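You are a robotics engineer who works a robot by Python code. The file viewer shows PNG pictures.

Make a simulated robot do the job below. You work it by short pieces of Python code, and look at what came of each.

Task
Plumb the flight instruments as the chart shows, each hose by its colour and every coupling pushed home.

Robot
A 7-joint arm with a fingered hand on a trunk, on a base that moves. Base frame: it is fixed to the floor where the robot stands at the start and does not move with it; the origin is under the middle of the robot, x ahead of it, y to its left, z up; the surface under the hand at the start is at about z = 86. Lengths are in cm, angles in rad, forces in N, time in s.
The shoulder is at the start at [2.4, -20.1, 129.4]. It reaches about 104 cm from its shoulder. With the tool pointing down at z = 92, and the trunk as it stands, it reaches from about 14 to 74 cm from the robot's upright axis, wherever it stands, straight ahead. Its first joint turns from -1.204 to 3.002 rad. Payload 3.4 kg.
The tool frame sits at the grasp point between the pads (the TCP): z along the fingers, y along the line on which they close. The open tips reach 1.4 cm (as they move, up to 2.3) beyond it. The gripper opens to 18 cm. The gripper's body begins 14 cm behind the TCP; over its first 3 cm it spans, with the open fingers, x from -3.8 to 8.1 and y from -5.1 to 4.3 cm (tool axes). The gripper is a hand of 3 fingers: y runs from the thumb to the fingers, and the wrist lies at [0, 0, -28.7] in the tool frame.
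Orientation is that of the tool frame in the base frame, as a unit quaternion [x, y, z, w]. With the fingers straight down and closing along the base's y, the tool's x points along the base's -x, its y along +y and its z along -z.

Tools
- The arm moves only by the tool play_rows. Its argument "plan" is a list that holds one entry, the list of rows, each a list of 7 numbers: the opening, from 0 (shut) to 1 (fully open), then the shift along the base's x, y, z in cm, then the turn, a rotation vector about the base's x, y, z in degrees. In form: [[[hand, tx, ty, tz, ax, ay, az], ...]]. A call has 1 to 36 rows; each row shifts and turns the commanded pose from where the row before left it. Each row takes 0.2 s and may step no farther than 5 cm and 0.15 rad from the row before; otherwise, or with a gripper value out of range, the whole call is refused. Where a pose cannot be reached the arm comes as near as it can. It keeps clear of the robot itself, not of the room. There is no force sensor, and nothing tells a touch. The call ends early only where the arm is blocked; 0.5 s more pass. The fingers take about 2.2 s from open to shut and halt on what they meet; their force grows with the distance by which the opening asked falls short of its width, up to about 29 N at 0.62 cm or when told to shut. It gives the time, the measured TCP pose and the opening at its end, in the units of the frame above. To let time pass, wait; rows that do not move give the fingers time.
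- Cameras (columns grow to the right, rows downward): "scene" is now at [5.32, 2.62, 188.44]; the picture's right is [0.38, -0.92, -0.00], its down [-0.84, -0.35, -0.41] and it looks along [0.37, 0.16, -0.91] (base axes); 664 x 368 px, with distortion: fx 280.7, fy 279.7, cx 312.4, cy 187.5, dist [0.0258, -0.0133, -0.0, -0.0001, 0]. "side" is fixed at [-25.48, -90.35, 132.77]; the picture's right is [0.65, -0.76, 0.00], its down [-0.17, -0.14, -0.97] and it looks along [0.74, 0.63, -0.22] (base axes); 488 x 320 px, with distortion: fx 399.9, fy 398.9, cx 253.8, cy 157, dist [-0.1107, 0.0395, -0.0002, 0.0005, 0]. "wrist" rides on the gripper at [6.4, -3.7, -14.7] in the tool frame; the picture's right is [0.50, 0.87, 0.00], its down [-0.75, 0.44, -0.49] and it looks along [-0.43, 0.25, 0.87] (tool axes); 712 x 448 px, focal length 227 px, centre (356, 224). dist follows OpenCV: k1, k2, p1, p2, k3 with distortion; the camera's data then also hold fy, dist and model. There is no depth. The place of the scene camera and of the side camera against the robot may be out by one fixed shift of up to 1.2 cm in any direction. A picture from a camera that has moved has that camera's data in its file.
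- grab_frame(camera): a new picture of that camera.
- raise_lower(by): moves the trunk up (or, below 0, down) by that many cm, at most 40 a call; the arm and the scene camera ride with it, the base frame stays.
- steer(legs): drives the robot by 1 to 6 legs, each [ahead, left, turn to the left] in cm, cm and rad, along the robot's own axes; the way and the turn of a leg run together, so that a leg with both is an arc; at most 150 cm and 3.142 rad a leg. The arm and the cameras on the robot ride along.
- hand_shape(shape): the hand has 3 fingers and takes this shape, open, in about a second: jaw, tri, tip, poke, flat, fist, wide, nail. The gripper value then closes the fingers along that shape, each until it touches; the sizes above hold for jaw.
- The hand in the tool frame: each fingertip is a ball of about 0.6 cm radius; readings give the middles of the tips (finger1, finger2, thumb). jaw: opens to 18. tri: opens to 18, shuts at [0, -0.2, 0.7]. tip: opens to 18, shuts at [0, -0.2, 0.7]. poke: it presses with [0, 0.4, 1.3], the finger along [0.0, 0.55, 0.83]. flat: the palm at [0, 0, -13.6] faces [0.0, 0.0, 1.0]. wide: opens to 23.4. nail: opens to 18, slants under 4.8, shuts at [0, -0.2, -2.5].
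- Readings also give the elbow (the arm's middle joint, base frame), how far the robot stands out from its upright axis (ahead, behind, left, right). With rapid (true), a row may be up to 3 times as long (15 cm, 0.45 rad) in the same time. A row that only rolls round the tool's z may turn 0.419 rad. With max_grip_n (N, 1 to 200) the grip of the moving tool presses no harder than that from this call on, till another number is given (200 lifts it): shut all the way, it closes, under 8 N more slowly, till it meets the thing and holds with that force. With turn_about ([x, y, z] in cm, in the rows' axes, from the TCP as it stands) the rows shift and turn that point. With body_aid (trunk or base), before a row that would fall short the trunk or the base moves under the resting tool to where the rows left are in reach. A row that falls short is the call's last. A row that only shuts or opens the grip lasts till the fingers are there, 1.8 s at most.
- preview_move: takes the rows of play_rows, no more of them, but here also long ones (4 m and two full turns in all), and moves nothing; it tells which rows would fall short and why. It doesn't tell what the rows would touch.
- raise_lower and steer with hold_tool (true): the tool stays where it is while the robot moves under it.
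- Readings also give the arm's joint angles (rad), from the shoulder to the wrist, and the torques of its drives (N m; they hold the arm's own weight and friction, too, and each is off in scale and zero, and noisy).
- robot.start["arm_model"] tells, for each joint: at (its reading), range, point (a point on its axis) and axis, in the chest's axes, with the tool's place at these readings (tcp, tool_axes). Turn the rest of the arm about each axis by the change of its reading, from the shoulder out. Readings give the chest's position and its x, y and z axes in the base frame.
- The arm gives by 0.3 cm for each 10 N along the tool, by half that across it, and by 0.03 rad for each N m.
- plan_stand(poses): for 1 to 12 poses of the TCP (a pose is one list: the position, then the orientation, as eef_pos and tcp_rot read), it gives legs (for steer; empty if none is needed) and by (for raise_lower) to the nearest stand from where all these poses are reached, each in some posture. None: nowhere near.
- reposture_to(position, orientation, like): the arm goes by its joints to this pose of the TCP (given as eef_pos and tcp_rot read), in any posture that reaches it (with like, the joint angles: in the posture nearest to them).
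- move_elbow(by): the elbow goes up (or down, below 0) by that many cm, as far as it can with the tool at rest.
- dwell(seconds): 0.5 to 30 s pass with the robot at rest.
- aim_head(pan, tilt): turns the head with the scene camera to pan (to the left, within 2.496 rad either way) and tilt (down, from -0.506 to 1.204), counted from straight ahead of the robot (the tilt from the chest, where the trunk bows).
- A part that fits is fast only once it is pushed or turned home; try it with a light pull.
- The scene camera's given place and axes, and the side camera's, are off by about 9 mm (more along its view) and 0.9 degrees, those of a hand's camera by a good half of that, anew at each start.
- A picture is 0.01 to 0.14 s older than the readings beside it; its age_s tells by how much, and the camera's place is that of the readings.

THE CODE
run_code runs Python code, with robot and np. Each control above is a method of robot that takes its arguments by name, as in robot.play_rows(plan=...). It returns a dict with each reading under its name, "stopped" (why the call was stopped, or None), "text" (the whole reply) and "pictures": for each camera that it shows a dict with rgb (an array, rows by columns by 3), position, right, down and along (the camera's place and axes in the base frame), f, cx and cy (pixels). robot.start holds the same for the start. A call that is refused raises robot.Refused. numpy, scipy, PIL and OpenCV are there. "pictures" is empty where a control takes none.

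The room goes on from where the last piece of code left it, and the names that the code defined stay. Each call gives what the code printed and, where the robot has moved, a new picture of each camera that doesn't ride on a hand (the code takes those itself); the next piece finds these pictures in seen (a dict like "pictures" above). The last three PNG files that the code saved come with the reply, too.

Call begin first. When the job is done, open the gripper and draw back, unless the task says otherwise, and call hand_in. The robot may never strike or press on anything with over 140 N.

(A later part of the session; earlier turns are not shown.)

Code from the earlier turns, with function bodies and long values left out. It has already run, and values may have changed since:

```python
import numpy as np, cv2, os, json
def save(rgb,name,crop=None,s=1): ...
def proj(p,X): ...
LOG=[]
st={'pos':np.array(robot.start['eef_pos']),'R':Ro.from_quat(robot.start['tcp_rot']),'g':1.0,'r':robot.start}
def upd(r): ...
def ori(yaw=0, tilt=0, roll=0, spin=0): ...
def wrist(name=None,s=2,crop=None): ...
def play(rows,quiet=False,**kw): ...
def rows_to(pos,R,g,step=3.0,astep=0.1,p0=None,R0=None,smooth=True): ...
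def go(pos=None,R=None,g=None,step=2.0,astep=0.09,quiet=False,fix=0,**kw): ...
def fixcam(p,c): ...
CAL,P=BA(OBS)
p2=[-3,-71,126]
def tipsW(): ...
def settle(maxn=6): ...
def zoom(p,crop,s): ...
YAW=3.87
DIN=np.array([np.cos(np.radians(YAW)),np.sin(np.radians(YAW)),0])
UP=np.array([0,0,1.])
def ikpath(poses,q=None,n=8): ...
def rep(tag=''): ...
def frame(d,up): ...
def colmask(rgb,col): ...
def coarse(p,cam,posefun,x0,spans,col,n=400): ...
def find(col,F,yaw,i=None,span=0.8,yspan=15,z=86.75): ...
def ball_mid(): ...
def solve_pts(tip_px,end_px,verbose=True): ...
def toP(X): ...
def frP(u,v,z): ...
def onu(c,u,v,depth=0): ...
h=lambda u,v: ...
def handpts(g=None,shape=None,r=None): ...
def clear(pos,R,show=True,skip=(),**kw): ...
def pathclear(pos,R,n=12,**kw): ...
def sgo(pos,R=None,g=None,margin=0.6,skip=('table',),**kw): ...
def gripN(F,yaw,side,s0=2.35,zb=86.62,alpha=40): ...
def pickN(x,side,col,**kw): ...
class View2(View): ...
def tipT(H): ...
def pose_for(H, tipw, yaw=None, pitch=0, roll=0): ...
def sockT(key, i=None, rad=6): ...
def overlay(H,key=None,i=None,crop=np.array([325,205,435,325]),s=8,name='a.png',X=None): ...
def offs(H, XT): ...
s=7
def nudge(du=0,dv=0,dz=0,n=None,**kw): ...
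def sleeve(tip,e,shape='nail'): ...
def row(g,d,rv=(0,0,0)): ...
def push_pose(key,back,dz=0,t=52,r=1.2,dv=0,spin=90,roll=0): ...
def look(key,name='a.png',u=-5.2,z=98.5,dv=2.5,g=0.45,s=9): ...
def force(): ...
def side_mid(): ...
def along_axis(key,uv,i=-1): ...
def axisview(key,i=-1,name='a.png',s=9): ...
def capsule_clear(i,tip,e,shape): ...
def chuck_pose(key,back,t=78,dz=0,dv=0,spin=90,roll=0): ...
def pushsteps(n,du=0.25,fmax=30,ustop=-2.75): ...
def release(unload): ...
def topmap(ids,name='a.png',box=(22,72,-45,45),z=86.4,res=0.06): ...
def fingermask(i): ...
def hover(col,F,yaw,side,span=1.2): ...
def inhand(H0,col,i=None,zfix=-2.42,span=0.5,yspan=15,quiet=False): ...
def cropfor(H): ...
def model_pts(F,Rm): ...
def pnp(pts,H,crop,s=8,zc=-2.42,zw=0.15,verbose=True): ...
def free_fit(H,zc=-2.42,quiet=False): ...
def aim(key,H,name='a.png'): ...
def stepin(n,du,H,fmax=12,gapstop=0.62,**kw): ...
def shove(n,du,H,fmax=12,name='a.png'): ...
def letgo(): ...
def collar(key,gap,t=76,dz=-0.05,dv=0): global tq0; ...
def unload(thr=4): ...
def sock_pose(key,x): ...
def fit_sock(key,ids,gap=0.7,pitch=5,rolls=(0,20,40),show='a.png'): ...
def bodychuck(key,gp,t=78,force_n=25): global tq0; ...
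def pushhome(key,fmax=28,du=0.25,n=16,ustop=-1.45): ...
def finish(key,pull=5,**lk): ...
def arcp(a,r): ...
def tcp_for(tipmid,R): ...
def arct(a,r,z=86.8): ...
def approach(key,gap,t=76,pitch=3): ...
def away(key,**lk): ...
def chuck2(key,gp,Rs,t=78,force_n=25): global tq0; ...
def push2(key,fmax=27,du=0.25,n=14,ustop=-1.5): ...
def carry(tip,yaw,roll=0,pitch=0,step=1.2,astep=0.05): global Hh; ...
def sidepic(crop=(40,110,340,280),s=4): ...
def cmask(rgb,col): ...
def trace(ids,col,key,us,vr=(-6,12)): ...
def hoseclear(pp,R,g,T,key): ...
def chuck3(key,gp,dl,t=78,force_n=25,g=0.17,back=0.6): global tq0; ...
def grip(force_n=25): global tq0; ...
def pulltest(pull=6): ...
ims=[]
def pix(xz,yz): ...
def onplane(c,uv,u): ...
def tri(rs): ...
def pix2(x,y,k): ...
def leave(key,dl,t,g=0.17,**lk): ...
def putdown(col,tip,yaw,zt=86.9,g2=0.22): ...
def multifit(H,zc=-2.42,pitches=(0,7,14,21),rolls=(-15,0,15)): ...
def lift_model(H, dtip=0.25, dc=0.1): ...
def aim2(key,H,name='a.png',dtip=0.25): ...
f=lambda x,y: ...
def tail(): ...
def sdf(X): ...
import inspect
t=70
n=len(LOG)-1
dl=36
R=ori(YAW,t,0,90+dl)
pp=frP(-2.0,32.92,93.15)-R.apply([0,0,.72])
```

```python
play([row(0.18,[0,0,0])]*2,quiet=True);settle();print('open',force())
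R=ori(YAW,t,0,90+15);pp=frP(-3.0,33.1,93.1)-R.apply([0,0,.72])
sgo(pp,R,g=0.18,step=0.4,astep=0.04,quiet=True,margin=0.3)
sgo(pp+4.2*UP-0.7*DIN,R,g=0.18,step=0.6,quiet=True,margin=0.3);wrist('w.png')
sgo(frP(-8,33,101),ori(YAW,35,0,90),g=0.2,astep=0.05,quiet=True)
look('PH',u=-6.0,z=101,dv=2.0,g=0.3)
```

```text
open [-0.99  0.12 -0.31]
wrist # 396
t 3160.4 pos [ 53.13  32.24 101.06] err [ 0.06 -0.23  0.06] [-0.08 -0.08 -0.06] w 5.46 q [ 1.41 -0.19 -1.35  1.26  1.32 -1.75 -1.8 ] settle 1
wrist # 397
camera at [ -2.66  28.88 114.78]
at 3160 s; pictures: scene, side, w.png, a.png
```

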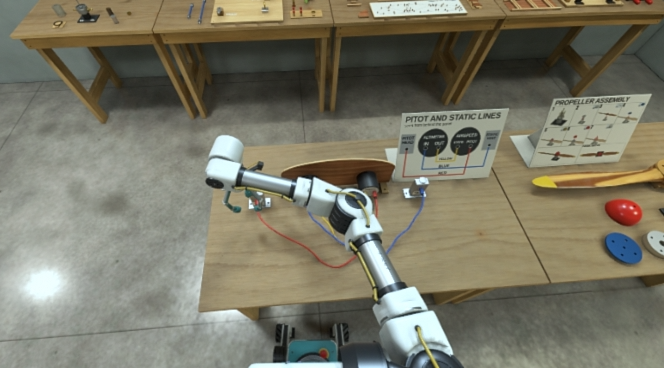

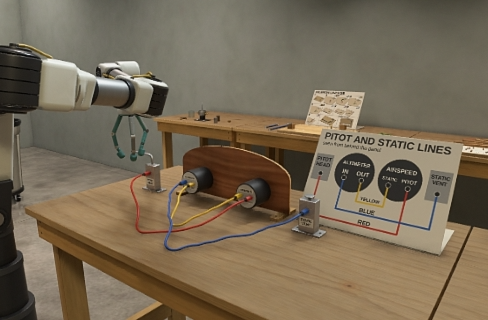

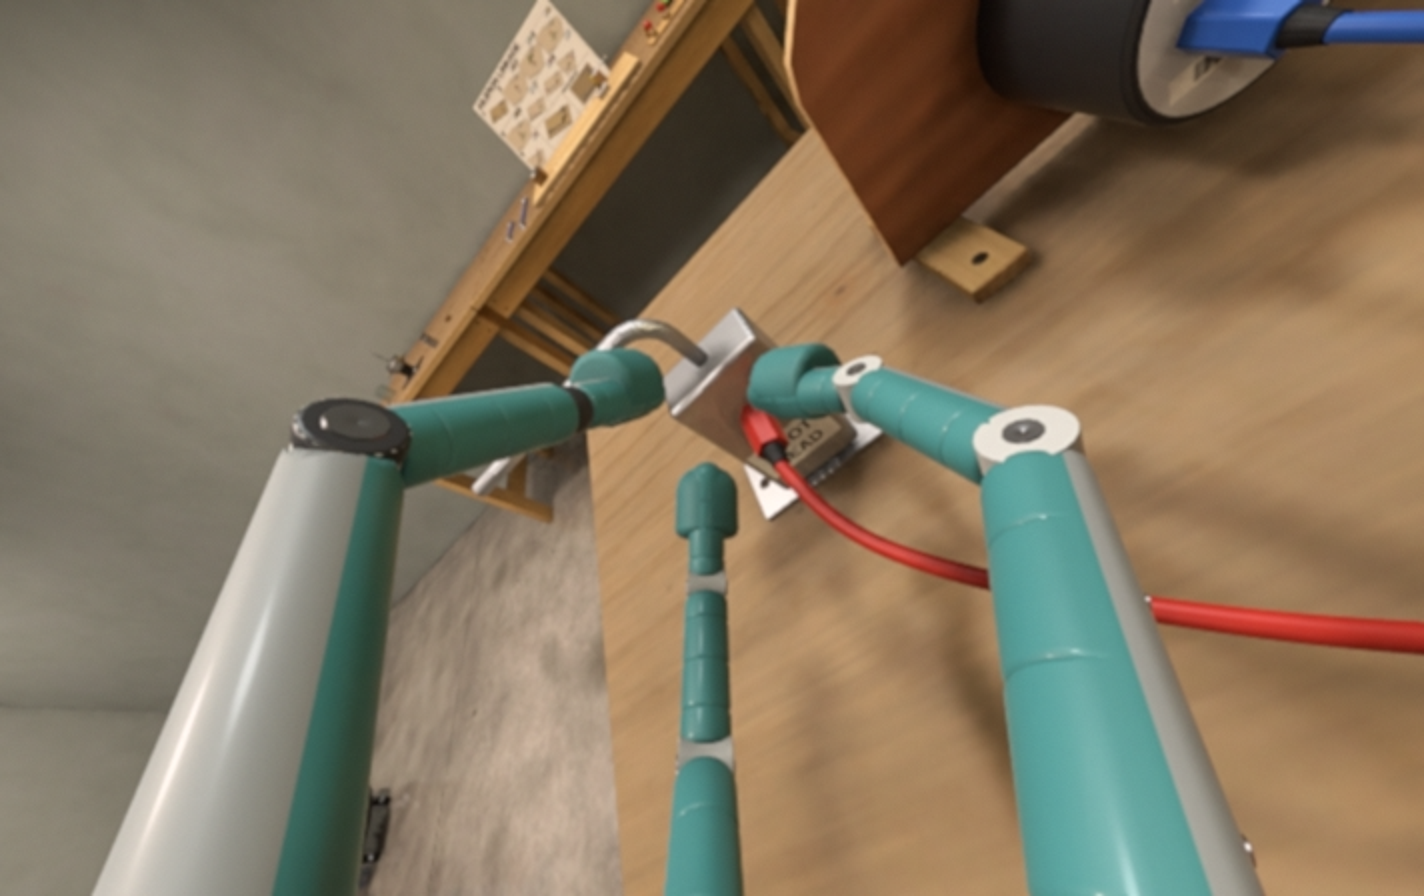

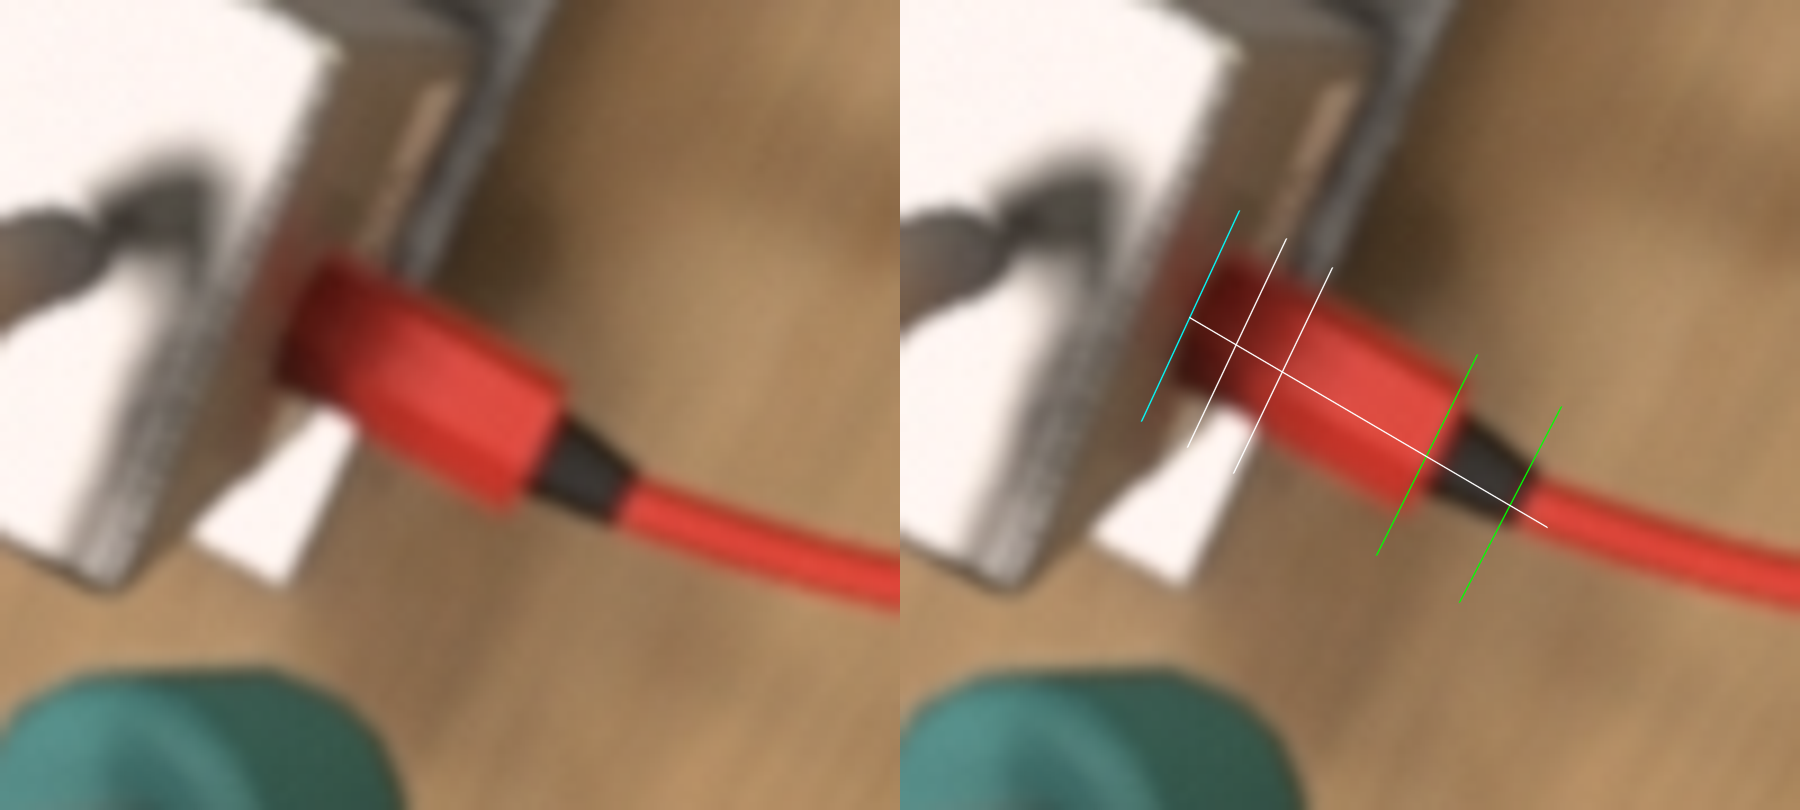

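```python
sgo(frP(-11,30,107),ori(YAW,0,0,90),g=0.3,quiet=True)
sgo(frP(-16,12,102),ori(YAW,30,0,90),g=0.3,quiet=True);p1=wrist()
sgo(frP(-16,-12,102),ori(YAW,30,0,90),g=0.3,quiet=True);p2=wrist()
ims=[]
for p,ks in((p1,('AI','AO')),(p2,('AS','AP'))):
    c=fixcam(p,CAL);uv=proj(c,(P[ks[0]]+P[ks[1]])/2)
    crop=np.array([uv[0]-55,uv[1]-55,uv[0]+55,uv[1]+55]).astype(int)
    ims.append(np.ascontiguousarray(np.rot90(zoom(p,crop,7),-1)))
save(np.hstack(ims),'a.png')
sgo(frP(-20,-20,112),ori(YAW,0,0,30),g=0.3,quiet=True)
play([row(1.0,[0,0,0])]*2,quiet=True);robot.dwell(seconds=2);settle();rep('clear')
s=robot.grab_frame(camera='side')['pictures']['side'];save(zoom(s,np.array([120,110,480,280]),4.5),'b.png')
s=robot.grab_frame(camera='scene')['pictures']['scene'];save(zoom(s,np.array([200,95,520,290]),5),'c.png')
```

```text
wrist # 398
NOTE ['out of reach, approached as far as the arm can: row 7 (row 7: joint 4, 6 at its end (1 is at the shoulder); short by 1.7 cm and 0.0 rad)']
Traceback (most recent call last):
  File "code200", line 3, in <module>
    sgo(frP(-16,-12,102),ori(YAW,30,0,90),g=0.3,quiet=True);p2=wrist()
    ~~~^^^^^^^^^^^^^^^^^^^^^^^^^^^^^^^^^^^^^^^^^^^^^^^^^^^^
  File "code49", line 42, in sgo
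    if st['bad']: raise RuntimeError('move fell short')
                  ^^^^^^^^^^^^^^^^^^^^^^^^^^^^^^^^^^^^^
RuntimeError: move fell short
at 3174 s; pictures: scene, side
```

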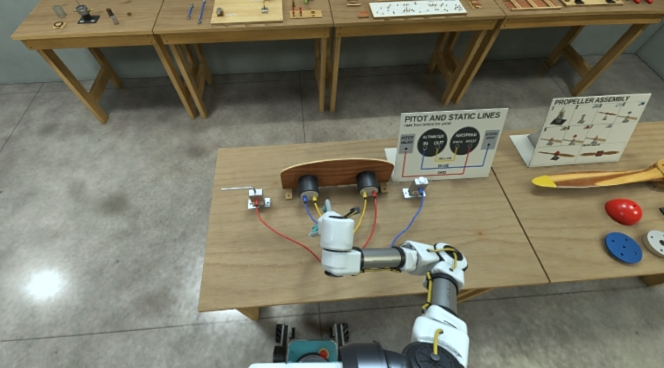

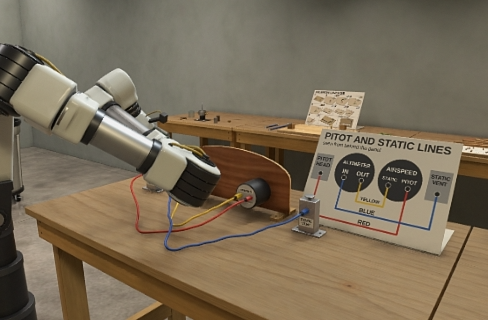

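```python
r=st['r'];print({k:r[k] for k in r if k not in('pictures','text')});print(toP(st['r']['eef_pos']) if 'eef_pos' in r else None)
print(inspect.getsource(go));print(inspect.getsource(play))
sidepic(np.array([0,40,340,280]),4)
```

```text
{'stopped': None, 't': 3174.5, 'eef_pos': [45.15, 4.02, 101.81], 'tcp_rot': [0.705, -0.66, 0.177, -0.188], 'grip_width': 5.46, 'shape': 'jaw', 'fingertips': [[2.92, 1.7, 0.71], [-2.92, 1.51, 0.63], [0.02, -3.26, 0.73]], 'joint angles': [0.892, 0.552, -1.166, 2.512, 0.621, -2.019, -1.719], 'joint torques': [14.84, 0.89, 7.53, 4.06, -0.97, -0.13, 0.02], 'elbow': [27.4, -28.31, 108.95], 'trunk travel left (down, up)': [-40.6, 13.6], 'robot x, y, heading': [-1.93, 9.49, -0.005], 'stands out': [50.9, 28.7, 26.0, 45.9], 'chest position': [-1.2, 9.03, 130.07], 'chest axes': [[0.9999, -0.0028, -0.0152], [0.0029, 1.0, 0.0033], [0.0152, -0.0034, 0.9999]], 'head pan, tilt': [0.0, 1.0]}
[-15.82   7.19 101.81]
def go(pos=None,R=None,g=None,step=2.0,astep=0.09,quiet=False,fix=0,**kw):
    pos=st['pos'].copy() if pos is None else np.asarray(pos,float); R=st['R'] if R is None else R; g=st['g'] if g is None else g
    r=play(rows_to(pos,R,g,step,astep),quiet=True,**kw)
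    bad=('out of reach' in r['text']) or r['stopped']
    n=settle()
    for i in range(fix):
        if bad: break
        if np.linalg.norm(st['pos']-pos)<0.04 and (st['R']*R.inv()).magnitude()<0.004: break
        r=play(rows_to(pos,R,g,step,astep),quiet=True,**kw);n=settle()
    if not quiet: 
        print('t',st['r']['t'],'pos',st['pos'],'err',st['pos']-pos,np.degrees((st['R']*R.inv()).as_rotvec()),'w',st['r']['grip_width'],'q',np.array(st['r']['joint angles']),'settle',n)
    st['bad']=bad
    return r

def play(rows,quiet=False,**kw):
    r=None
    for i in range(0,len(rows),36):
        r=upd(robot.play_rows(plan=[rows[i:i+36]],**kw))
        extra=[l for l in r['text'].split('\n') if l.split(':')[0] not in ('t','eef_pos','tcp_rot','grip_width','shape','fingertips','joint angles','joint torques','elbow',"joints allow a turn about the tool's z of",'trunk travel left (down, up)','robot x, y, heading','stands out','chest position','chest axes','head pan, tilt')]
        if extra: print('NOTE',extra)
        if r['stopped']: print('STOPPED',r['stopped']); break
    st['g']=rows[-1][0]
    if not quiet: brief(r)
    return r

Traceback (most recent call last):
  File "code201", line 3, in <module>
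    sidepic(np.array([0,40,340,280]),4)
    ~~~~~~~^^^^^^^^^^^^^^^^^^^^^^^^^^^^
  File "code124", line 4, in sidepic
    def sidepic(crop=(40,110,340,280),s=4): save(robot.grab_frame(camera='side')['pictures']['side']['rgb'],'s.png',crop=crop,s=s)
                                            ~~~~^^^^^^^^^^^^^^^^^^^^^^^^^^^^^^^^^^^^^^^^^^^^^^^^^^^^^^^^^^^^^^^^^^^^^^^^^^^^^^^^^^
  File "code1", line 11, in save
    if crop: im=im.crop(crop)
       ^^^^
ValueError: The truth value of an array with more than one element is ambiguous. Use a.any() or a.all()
at 3174 s; pictures: none, as the robot has not moved
```

```python
rows=rows_to(frP(-12,10,110),ori(YAW,0,0,90),0.3,2.0,0.09)
print(robot.preview_move(plan=[rows])['text'][:600])
sgo(frP(-12,10,110),ori(YAW,0,0,90),g=0.3)
print(st['r']['elbow'])
if st['r']['elbow'][2]<125:
    upd(robot.move_elbow(by=12));settle();print(st['r']['elbow'],st['r']['joint angles'])
```

```text
every row is in reach
fingertips at the last pose, as now bent (base frame): [[47.3, 4.0, 109.4], [47.0, 9.8, 109.4], [52.1, 7.2, 109.4]]
t 3181.5 pos [ 48.81   6.92 110.06] err [ 0.04 -0.16  0.06] [0.16 0.01 0.18] w 5.46 q [ 1.46  0.46 -1.18  1.97  1.6  -1.92 -1.72] settle 5
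[36.0, -25.26, 126.82]
at 3182 s; pictures: scene, side
```

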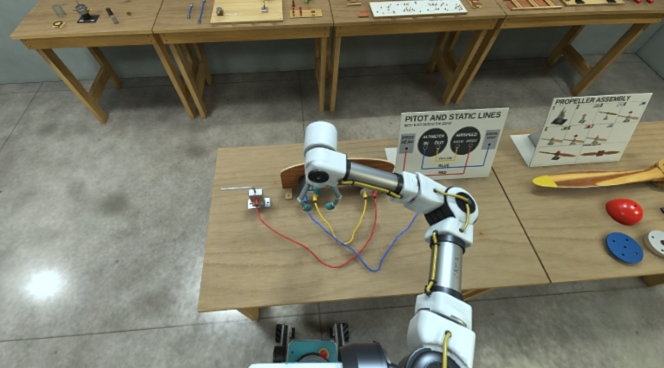

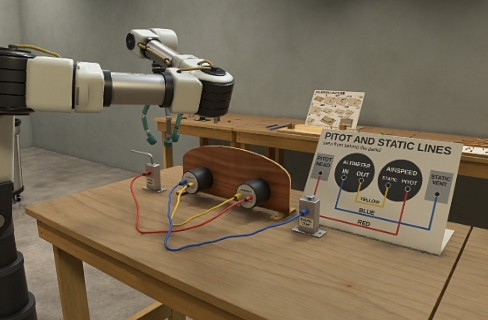

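```python
tgt=frP(-17,-25,114);Rt=ori(YAW,0,0,45)
pv=robot.preview_move(plan=[rows_to(tgt,Rt,0.3,2.0,0.09)])['text'];print(pv[:300])
if pv.startswith('every'):
    sgo(tgt,Rt,g=0.3)
play([row(1.0,[0,0,0])]*2,quiet=True);robot.dwell(seconds=2);settle();rep('clear');print(st['r']['elbow'])
# early wrist pictures with the bare ports, best view of each instrument's back
ims=[]
for ks in(('AI','AO'),('AS','AP')):
    X=(P[ks[0]]+P[ks[1]])/2;cand=[]
    for i,p in enumerate(LOG[:120]):
        if p['rgb'].shape[1]!=712: continue
        d=X-np.array(p['position']);L=np.linalg.norm(d)
        if d@np.array(p['along'])<0.75*L: continue
        cand.append(((d@DIN)/L/L,i))
    cand.sort(reverse=True);print(cand[:4])
    for _,i in cand[:2]:
        p=LOG[i];c=fixcam(p,CAL);uv=proj(c,X);crop=np.array([uv[0]-50,uv[1]-50,uv[0]+50,uv[1]+50]).astype(int)
        try: ims.append(cv2.resize(zoom(p,crop,5),(500,500)))
        except Exception as e: print(e)
save(np.hstack(ims),'a.png')
s=robot.grab_frame(camera='side')['pictures']['side'];save(zoom(s,np.array([120,110,480,280]),4.5),'b.png')
s=robot.grab_frame(camera='scene')['pictures']['scene'];save(zoom(s,np.array([200,95,520,290]),5),'c.png')
```

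```text
every row is in reach
fingertips at the last pose, as now bent (base frame): [[43.0, -29.2, 113.4], [46.9, -24.9, 113.3], [48.7, -30.3, 113.3]]
t 3190.2 pos [ 46.17 -28.26 113.87] err [ 0.02 -0.08 -0.13] [ 0.11  0.3  -0.1 ] w 5.46 q [ 1.64  1.22 -1.26  2.04  1.75 -1.88 -1.58] settle 3
clear w 18.01 tips [ 8.38  4.75  0.7  -8.3   4.8   0.86 -0.01 -9.64  0.66] z [113.21 113.02 113.16] pos [ 46.17 -28.26 113.87] tq [14.77 -2.47  9.88 -0.23 -0.82 -0.19 -0.05]
[16.2, -45.83, 131.76]
[(np.float64(0.03794765842879128), 6), (np.float64(0.02814760906416709), 5), (np.float64(0.02549984628469708), 12), (np.float64(0.025464072047381624), 11)]
[(np.float64(0.0451691206935461), 119), (np.float64(0.045091807492962925), 118), (np.float64(0.04506131712558533), 116), (np.float64(0.04506014534705691), 117)]
at 3195 s; pictures: scene, side, a.png, b.png, c.png
```

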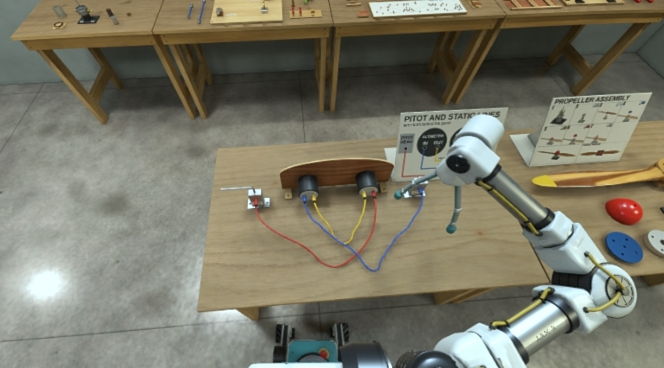

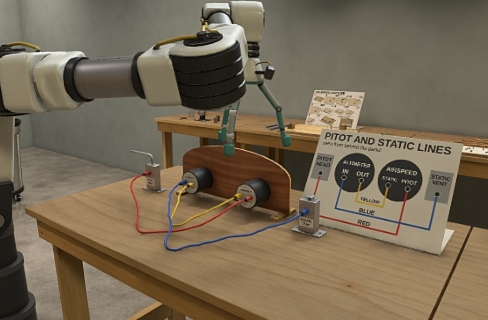

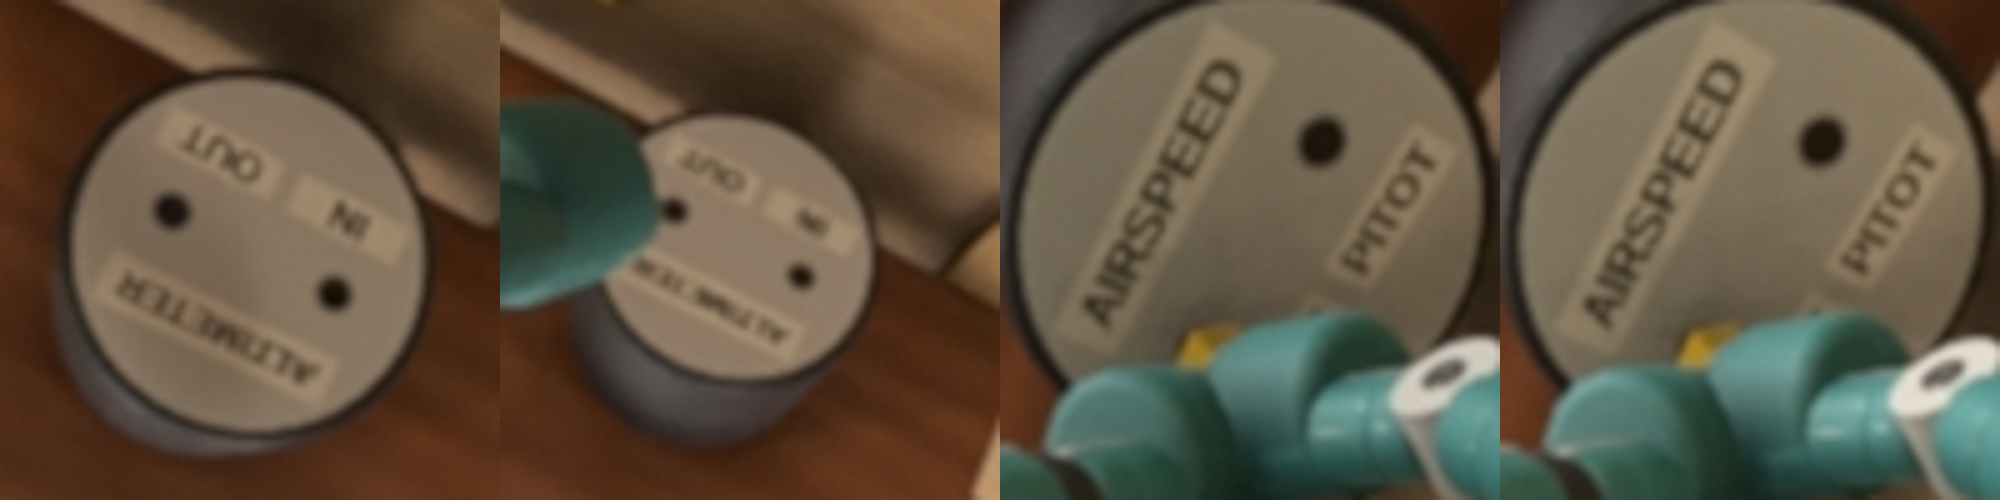

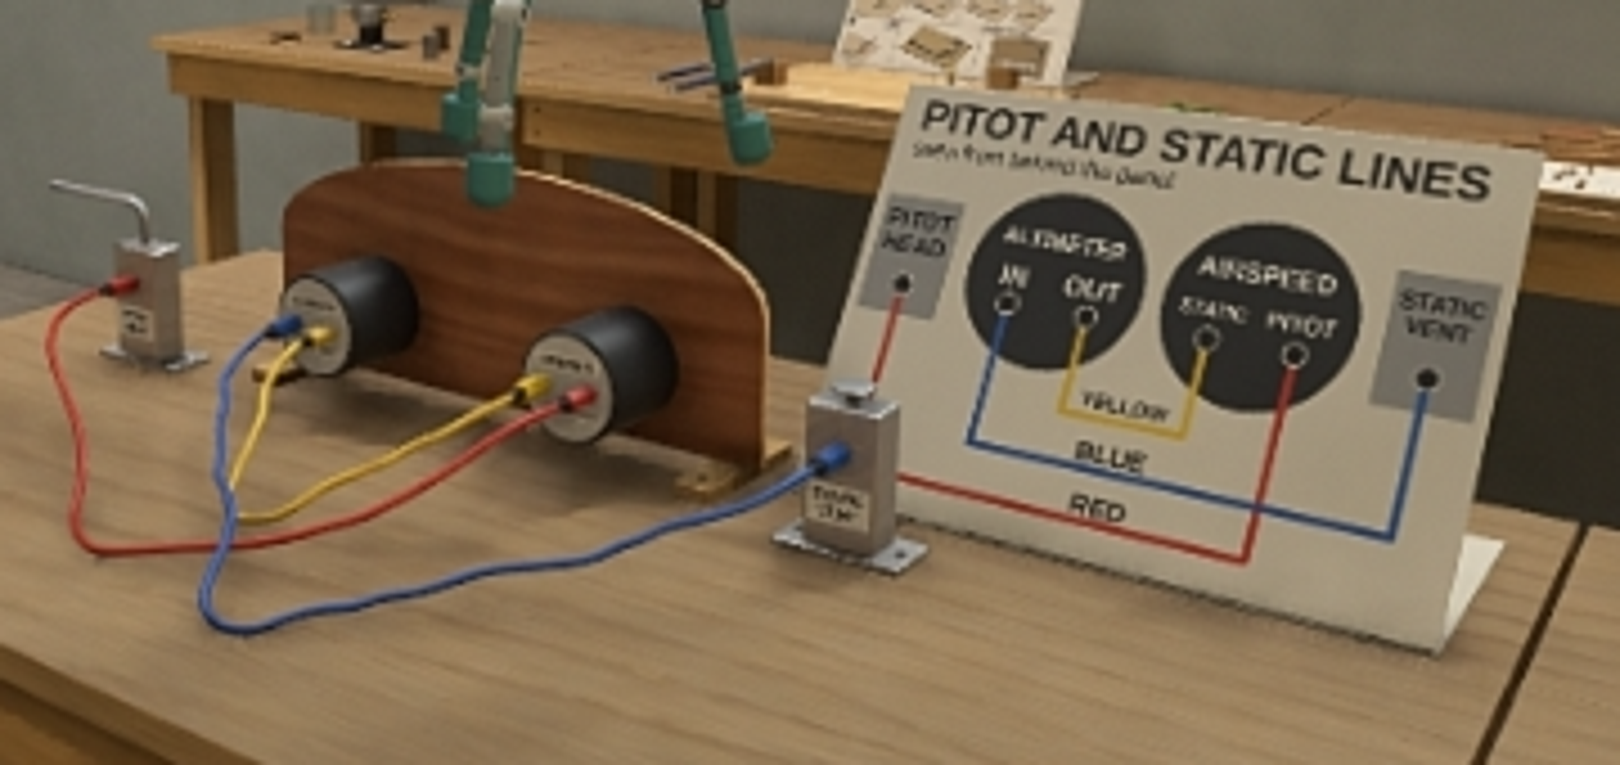

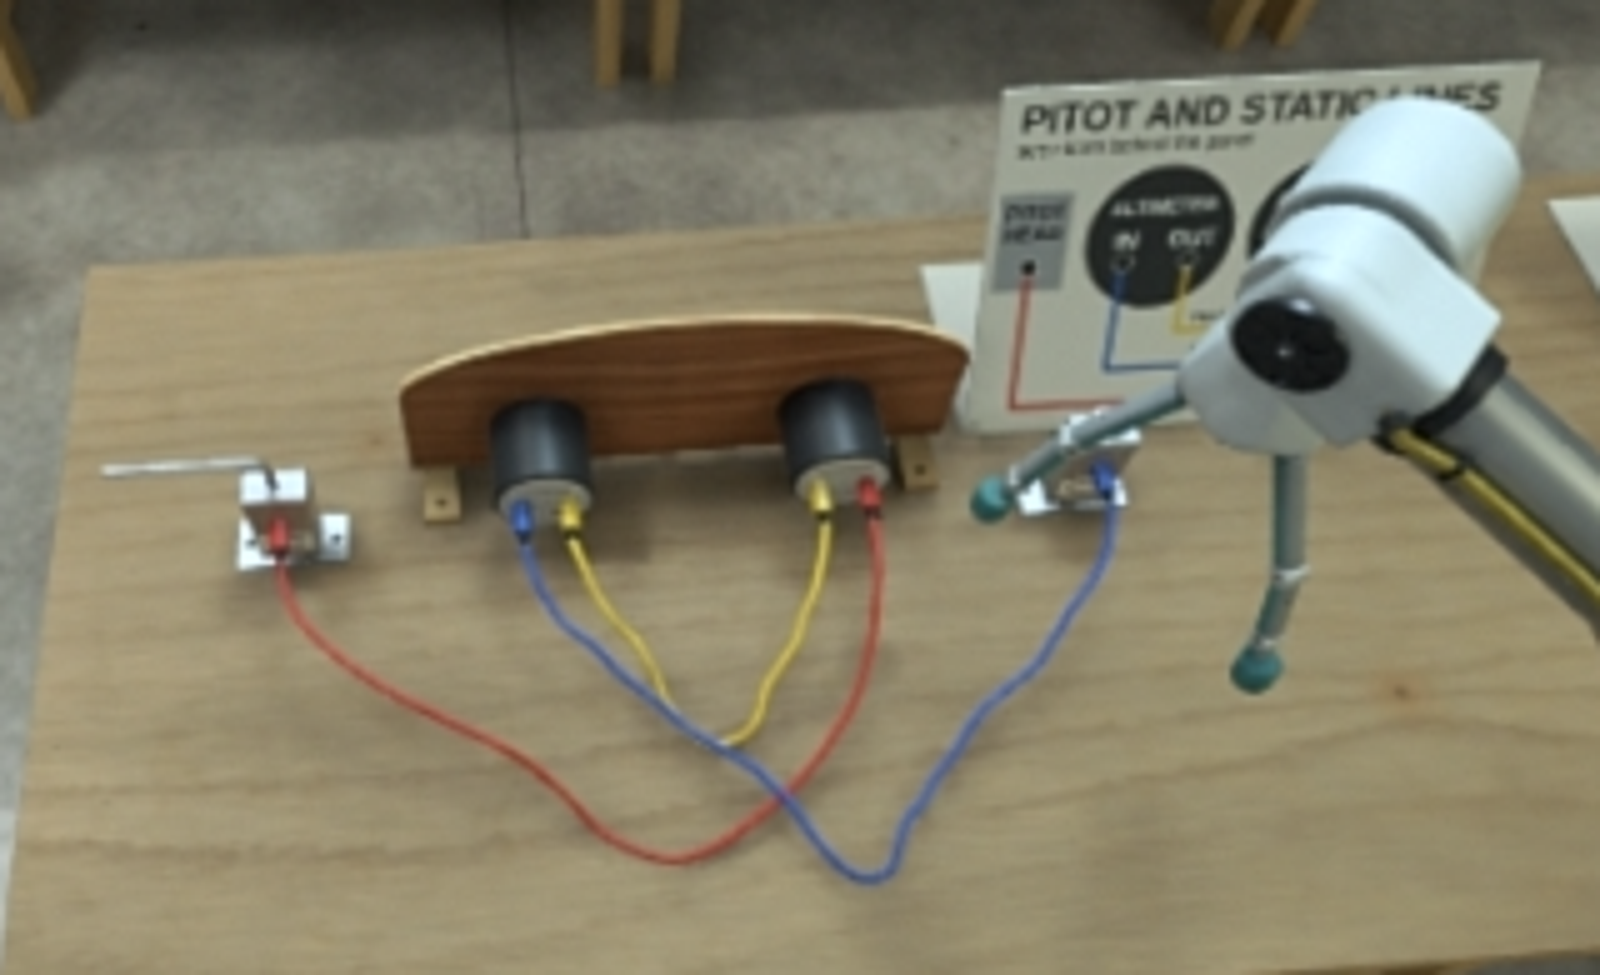

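Request:
hand_in()

```text
Handed in.
```

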